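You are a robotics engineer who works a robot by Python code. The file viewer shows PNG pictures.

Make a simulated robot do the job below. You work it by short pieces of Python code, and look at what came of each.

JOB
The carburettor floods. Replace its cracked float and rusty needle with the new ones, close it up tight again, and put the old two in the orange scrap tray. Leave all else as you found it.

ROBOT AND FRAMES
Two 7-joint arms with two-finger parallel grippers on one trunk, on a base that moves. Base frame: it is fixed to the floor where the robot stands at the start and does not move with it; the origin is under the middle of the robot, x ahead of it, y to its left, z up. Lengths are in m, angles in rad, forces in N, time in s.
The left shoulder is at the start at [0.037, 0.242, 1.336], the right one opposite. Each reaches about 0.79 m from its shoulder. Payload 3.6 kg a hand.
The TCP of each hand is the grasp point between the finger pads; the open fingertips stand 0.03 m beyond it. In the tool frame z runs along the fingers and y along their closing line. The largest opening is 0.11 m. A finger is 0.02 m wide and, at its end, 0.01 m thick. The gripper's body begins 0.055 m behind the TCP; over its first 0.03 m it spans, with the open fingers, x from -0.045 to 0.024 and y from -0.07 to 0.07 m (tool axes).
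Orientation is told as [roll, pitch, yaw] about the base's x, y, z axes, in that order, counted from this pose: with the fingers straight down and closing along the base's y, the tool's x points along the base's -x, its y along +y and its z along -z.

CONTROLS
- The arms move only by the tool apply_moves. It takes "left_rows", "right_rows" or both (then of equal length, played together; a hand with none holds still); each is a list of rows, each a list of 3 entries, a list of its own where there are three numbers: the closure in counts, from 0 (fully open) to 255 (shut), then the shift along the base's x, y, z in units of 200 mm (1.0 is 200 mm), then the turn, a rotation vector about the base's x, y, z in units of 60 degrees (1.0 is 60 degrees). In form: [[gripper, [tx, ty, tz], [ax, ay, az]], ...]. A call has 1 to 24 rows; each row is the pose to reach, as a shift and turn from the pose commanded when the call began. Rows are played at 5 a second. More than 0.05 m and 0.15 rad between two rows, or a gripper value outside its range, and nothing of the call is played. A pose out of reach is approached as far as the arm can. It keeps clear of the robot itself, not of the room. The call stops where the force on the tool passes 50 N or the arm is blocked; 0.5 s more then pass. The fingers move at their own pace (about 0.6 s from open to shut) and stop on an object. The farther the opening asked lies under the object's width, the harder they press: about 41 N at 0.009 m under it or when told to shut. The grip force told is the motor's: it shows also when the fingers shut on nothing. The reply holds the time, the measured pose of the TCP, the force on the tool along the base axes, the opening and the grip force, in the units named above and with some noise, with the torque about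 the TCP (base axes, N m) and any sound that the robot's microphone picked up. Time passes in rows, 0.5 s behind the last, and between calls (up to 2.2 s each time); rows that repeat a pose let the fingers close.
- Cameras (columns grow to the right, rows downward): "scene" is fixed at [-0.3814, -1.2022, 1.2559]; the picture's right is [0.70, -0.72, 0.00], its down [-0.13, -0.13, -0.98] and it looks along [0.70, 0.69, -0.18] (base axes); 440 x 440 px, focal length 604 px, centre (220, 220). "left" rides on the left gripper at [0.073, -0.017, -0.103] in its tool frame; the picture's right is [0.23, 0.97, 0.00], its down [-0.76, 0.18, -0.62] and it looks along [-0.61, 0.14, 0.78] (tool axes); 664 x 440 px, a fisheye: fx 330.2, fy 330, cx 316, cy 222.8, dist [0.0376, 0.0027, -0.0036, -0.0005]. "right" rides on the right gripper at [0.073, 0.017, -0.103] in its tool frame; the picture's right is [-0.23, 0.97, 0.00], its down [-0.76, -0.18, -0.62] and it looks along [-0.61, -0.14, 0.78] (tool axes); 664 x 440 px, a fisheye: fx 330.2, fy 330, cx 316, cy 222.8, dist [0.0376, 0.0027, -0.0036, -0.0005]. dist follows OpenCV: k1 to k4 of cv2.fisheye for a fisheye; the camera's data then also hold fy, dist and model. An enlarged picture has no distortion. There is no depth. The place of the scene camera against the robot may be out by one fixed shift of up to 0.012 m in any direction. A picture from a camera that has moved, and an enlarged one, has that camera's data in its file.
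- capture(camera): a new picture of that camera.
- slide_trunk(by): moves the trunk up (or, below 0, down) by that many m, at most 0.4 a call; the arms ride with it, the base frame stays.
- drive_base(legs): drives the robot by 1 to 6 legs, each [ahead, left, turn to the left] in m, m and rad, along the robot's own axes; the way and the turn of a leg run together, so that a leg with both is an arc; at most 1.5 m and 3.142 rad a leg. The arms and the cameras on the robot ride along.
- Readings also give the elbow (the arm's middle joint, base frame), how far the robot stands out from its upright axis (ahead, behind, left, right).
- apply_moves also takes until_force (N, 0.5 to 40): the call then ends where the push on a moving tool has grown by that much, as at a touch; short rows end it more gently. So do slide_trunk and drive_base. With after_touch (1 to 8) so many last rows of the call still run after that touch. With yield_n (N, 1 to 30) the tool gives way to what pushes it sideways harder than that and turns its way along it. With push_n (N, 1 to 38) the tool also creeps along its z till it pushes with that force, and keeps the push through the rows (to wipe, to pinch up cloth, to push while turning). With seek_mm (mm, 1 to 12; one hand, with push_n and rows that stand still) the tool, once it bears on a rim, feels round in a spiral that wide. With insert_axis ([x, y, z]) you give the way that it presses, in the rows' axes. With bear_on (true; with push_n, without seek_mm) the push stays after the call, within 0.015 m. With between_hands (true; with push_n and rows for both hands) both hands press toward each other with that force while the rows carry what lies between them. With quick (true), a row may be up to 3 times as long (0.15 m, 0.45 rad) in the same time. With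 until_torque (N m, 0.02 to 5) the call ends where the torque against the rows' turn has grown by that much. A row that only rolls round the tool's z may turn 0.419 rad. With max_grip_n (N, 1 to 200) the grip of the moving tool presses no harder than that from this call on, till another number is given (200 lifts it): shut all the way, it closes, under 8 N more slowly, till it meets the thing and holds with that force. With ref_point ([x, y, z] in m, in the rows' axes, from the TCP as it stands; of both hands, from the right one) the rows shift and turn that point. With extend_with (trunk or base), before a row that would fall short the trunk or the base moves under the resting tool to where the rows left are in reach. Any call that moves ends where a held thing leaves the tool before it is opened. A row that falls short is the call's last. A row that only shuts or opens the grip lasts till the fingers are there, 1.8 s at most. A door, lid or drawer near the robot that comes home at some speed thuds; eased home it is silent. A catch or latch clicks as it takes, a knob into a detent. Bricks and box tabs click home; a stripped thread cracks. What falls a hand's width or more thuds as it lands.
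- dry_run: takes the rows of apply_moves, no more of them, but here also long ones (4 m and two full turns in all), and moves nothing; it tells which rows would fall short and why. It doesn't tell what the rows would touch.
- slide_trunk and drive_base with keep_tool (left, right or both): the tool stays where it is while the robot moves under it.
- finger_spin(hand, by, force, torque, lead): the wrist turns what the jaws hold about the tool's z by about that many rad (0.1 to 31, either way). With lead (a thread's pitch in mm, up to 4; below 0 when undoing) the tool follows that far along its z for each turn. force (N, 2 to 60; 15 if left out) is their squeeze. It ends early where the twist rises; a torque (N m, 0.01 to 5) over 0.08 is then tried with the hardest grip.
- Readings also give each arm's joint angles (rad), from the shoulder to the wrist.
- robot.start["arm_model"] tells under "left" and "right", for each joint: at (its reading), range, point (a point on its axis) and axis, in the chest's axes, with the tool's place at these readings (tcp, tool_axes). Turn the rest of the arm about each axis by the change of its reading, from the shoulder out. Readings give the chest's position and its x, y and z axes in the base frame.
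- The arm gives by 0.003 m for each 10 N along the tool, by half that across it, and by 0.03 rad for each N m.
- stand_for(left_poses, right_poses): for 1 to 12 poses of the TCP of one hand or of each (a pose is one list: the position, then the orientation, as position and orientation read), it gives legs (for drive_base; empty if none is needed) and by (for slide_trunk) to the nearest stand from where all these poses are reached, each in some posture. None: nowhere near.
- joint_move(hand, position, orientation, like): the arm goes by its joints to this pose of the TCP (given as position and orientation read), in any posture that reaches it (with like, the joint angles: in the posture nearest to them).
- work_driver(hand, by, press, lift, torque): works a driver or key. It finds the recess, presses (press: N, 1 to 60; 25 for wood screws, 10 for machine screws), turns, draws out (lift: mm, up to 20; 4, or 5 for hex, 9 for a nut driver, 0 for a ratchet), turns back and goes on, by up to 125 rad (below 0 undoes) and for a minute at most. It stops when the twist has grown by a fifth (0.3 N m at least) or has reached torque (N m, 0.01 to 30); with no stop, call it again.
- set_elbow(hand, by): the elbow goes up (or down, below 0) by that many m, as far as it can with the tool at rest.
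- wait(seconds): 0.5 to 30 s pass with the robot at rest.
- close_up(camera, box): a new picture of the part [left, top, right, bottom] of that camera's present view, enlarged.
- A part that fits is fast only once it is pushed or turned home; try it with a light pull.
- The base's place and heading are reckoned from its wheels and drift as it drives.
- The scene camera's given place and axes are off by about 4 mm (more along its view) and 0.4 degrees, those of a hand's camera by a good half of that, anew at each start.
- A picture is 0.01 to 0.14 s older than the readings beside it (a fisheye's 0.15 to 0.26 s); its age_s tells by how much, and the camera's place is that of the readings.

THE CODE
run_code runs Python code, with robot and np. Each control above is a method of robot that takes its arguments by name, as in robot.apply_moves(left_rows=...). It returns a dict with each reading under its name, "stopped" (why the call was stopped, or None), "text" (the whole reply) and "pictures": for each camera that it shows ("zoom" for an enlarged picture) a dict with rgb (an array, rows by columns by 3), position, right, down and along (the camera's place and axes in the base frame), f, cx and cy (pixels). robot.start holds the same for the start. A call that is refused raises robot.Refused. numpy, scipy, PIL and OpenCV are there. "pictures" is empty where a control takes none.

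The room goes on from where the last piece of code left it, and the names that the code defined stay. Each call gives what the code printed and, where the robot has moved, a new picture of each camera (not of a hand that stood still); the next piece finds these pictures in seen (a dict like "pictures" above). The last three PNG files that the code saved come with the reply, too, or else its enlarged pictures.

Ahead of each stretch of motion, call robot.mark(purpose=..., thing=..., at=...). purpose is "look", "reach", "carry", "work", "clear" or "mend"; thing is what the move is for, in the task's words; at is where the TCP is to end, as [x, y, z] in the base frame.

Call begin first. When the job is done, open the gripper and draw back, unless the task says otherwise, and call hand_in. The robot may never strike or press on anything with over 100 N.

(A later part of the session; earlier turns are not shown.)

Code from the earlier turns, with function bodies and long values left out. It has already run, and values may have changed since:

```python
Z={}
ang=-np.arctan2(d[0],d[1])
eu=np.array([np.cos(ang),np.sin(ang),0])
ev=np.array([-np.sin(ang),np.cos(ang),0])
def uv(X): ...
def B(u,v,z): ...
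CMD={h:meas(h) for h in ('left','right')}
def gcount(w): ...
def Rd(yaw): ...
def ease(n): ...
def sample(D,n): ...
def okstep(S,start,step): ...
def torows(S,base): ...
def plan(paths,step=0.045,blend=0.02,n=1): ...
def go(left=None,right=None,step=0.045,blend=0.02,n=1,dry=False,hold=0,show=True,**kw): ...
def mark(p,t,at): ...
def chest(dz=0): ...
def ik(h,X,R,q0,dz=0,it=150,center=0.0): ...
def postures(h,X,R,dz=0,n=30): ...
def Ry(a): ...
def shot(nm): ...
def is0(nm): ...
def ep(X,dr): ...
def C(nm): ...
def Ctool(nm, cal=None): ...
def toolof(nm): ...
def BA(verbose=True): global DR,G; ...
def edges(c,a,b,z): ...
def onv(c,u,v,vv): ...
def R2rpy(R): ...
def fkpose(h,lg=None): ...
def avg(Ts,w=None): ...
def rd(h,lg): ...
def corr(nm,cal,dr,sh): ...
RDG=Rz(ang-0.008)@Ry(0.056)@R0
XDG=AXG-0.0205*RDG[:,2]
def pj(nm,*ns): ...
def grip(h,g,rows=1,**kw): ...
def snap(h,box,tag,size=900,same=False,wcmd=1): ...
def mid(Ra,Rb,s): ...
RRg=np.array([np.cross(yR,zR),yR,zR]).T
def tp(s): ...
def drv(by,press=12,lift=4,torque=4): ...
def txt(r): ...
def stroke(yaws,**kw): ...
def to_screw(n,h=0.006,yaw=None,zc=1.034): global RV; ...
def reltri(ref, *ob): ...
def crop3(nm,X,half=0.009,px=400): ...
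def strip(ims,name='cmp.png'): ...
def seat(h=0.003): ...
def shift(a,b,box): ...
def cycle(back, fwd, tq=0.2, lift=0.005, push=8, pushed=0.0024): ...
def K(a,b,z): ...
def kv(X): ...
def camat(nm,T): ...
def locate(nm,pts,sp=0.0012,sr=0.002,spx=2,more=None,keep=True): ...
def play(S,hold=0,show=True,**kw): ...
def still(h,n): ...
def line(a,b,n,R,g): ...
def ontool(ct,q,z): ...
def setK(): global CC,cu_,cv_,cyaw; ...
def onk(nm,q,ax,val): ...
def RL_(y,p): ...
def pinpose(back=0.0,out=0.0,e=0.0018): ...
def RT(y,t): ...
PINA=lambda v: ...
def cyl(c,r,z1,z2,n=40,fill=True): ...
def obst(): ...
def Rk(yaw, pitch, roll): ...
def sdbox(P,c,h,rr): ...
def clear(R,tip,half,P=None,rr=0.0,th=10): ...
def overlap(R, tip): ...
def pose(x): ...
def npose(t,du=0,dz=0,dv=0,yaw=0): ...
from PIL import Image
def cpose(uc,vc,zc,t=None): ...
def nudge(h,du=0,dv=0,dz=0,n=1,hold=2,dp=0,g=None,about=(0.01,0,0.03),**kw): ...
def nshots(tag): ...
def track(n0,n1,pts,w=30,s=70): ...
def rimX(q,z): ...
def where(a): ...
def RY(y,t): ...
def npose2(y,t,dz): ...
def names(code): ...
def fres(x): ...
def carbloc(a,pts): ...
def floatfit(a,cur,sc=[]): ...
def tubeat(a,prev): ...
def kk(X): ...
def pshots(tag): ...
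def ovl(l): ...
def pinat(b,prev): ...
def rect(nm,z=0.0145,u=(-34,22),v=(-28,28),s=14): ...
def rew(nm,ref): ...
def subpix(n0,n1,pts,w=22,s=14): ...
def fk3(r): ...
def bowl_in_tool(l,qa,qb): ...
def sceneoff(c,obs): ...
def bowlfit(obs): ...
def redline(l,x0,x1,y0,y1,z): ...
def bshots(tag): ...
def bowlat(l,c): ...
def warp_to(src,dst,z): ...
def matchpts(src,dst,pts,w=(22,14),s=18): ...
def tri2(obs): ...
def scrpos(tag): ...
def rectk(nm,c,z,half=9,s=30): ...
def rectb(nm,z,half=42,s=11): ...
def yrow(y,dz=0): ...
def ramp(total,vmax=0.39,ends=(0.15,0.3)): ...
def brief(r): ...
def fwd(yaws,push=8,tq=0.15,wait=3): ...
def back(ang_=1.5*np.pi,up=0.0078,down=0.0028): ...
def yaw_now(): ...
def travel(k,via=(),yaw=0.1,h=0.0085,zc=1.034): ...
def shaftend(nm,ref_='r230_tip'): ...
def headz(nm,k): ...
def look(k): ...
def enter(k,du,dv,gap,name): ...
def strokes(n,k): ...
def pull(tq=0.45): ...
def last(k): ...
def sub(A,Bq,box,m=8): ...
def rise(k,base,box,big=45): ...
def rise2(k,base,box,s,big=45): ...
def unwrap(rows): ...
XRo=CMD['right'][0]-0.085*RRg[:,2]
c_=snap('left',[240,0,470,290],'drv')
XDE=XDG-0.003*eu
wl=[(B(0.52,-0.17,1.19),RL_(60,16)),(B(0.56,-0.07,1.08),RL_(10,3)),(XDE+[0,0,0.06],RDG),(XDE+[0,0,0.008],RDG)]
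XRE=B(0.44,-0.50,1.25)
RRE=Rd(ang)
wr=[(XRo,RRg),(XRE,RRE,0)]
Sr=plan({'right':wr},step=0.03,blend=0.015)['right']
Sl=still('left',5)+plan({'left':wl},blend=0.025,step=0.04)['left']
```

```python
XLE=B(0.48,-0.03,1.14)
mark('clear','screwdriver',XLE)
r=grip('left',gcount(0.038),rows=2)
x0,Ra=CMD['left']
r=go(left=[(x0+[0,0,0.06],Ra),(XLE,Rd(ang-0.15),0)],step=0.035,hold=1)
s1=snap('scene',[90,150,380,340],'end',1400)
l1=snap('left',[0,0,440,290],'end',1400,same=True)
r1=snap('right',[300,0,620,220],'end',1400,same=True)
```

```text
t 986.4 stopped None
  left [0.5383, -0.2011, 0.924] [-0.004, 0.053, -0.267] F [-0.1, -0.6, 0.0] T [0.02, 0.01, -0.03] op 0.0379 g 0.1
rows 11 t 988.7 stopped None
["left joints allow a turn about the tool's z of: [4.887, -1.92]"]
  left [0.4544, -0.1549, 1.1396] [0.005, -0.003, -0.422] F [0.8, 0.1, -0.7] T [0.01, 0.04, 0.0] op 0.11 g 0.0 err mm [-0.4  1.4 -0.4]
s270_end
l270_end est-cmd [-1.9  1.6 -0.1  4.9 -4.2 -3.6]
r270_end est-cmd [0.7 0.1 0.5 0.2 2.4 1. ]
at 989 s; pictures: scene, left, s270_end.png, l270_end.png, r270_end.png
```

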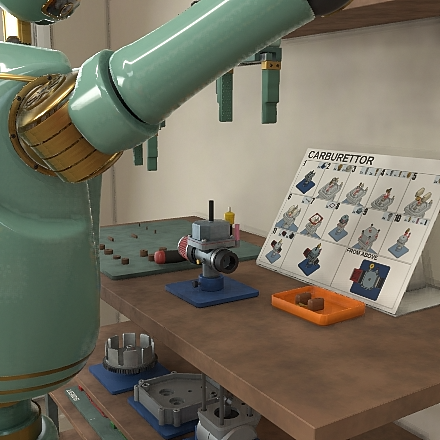

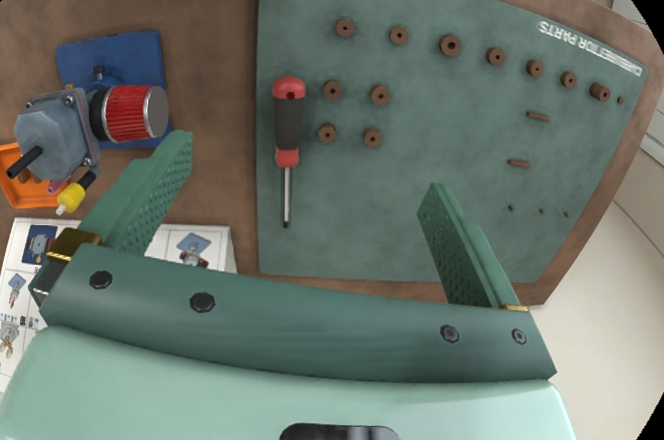

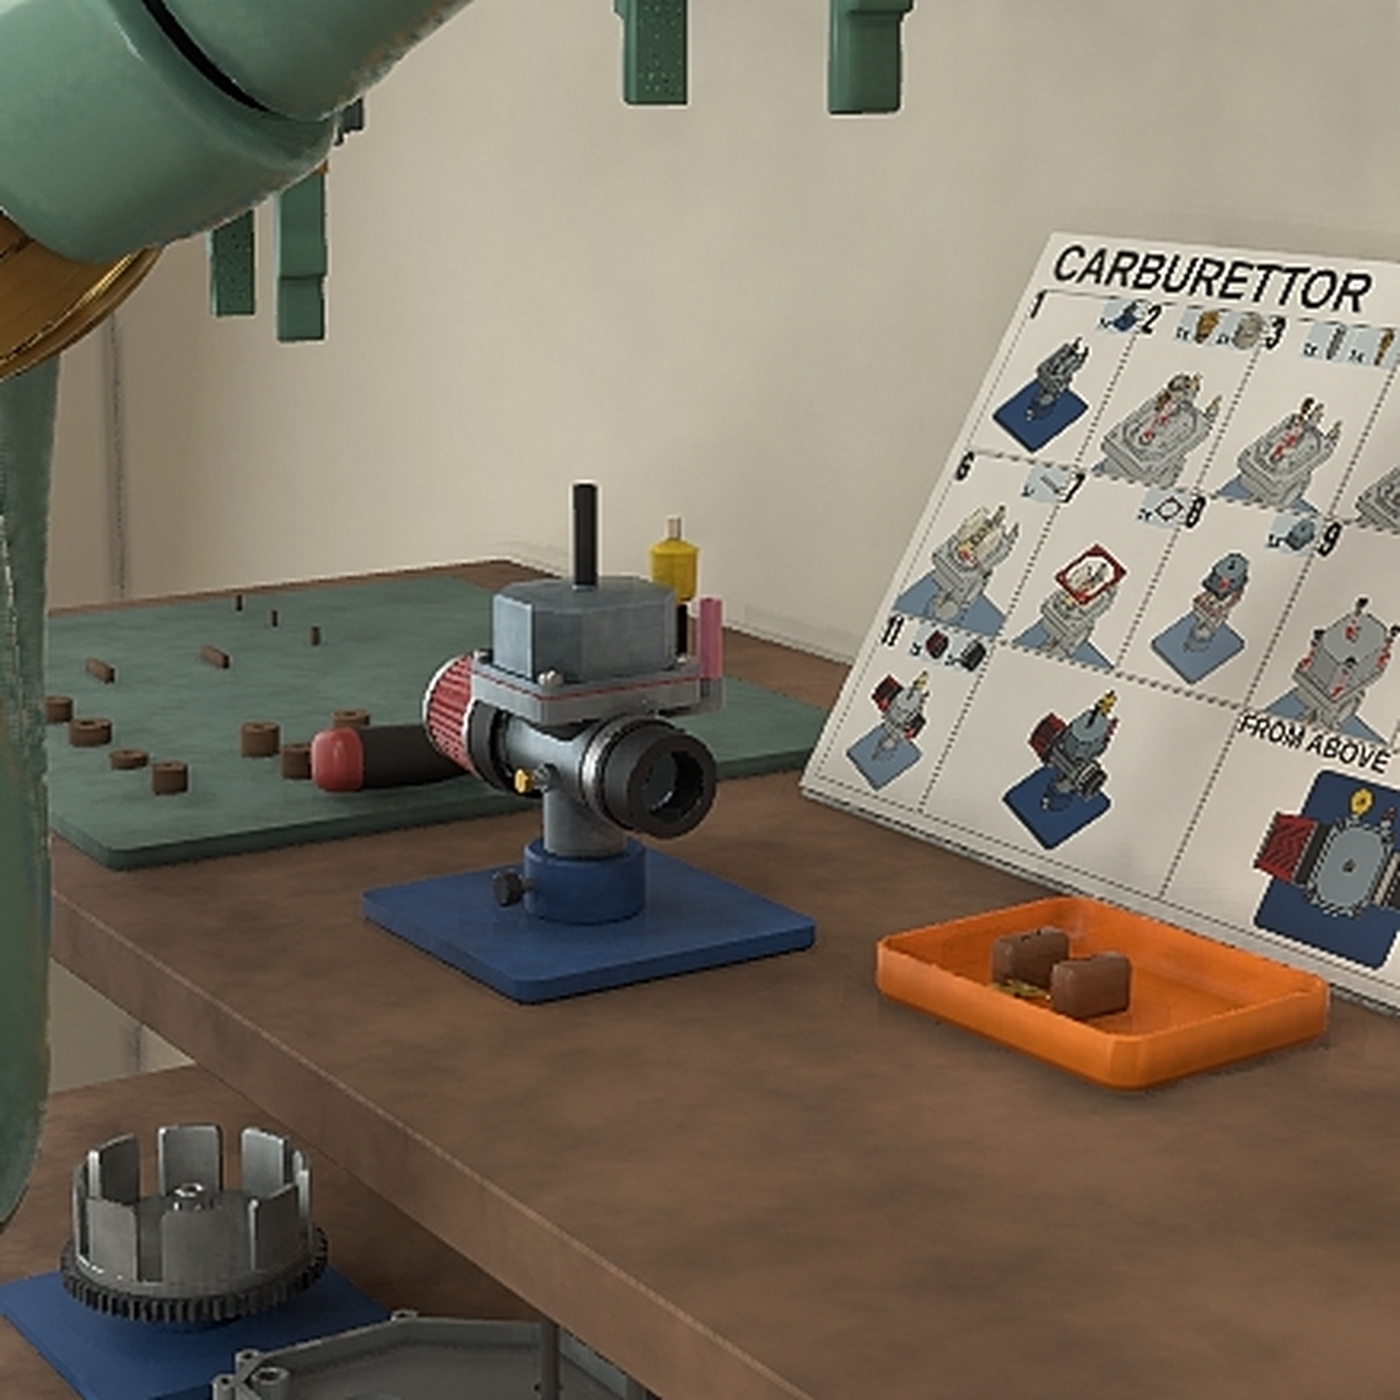

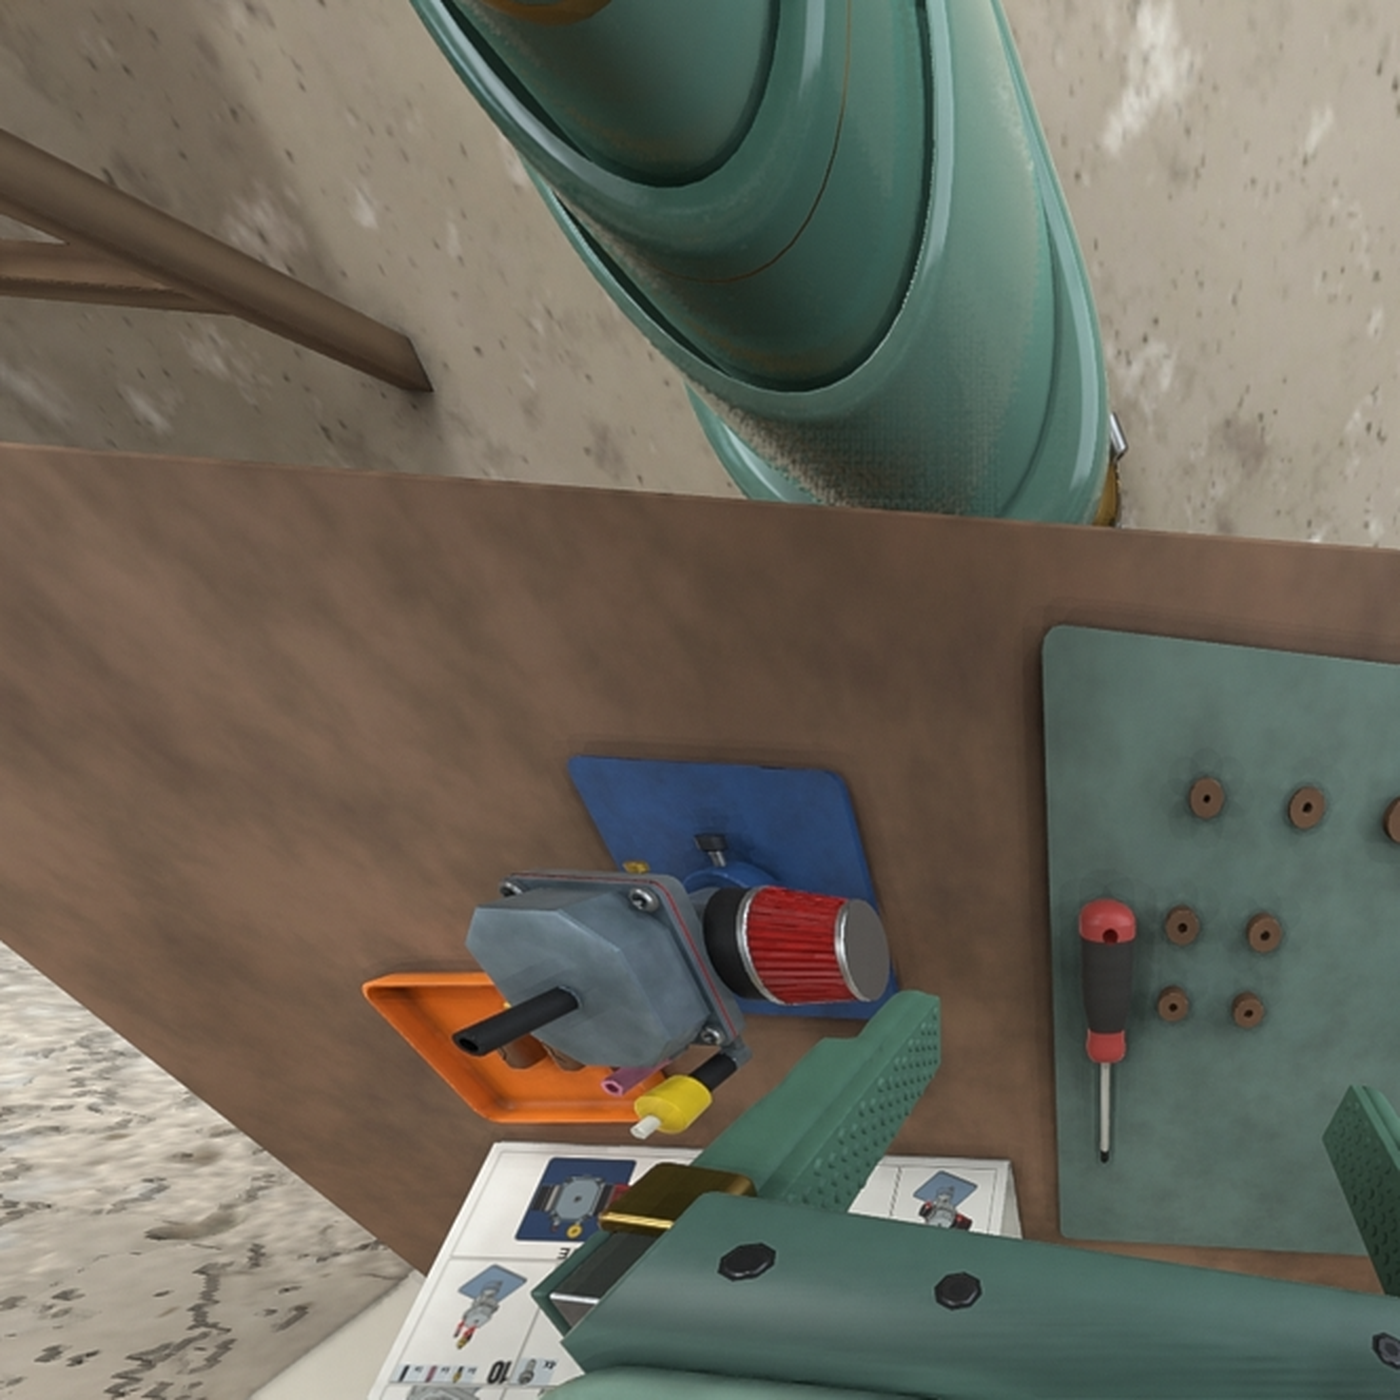

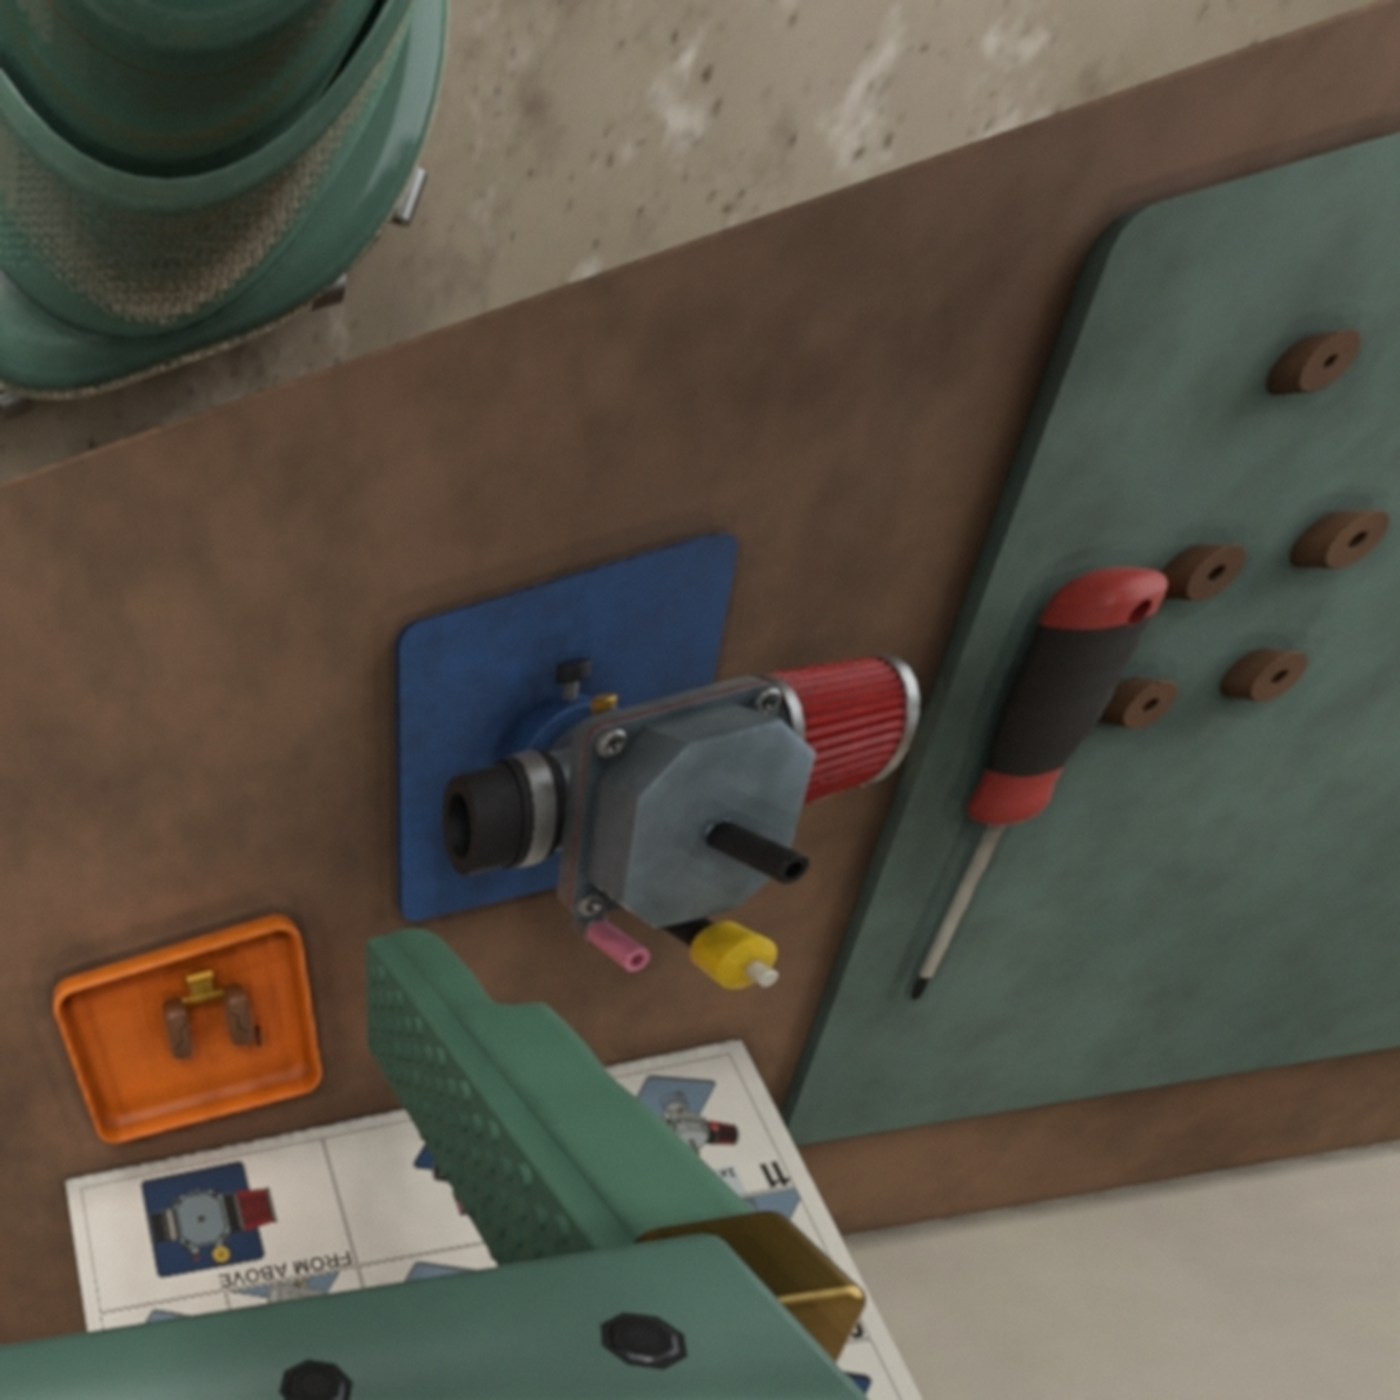

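```python
t_=snap('right',[340,125,410,195],'tray',700)
now=robot.capture(camera='scene')['pictures']['scene']['rgb']; st=robot.start['pictures']['scene']['rgb']
Image.fromarray(np.hstack([st[140:440,60:440],now[140:440,60:440]])).resize((1900,750),Image.LANCZOS).save('cmp.png')
a=snap('scene',[140,190,250,300],'end2',900)
Image.fromarray(np.hstack([rew('s_carb',a),rew('s_drv',a),Z[a]['rgb']])).resize((1950,650)).save('cmp2.png')
Image.fromarray(Z[t_]['rgb']).save('tray.png')
```

```text
r271_tray est-cmd [0.7 0.1 0.5 0.2 2.4 1. ]
s272_end2
at 989 s; pictures: s272_end2.png, cmp2.png, tray.png
```

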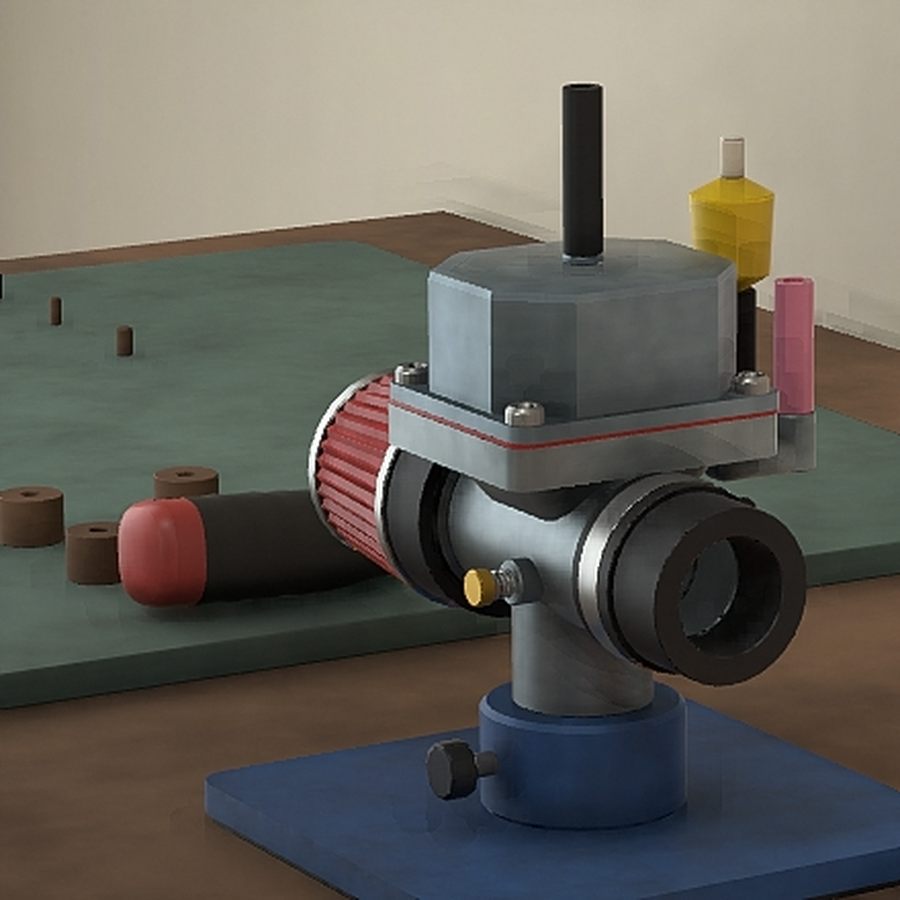

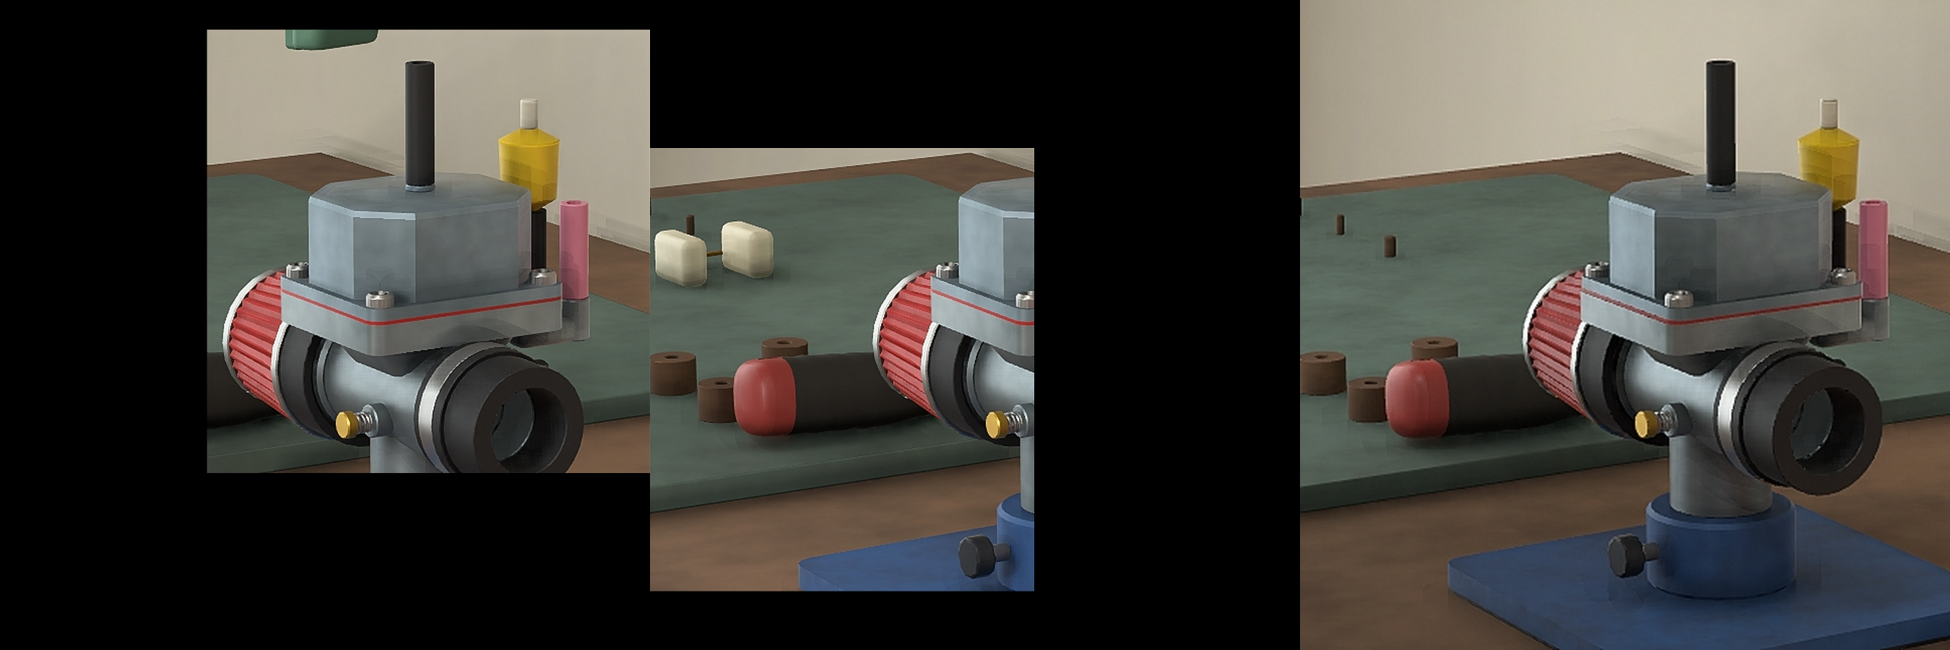

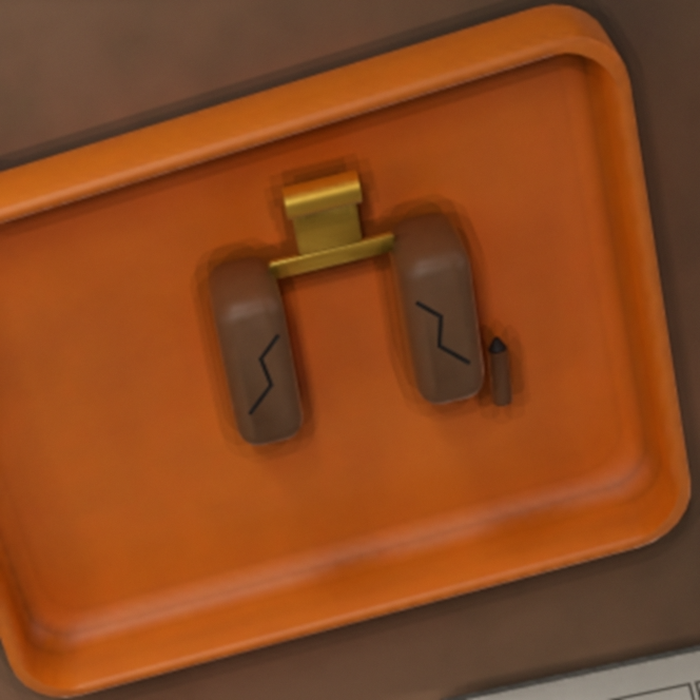

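Request:
hand_in()

```text
Handed in.
```

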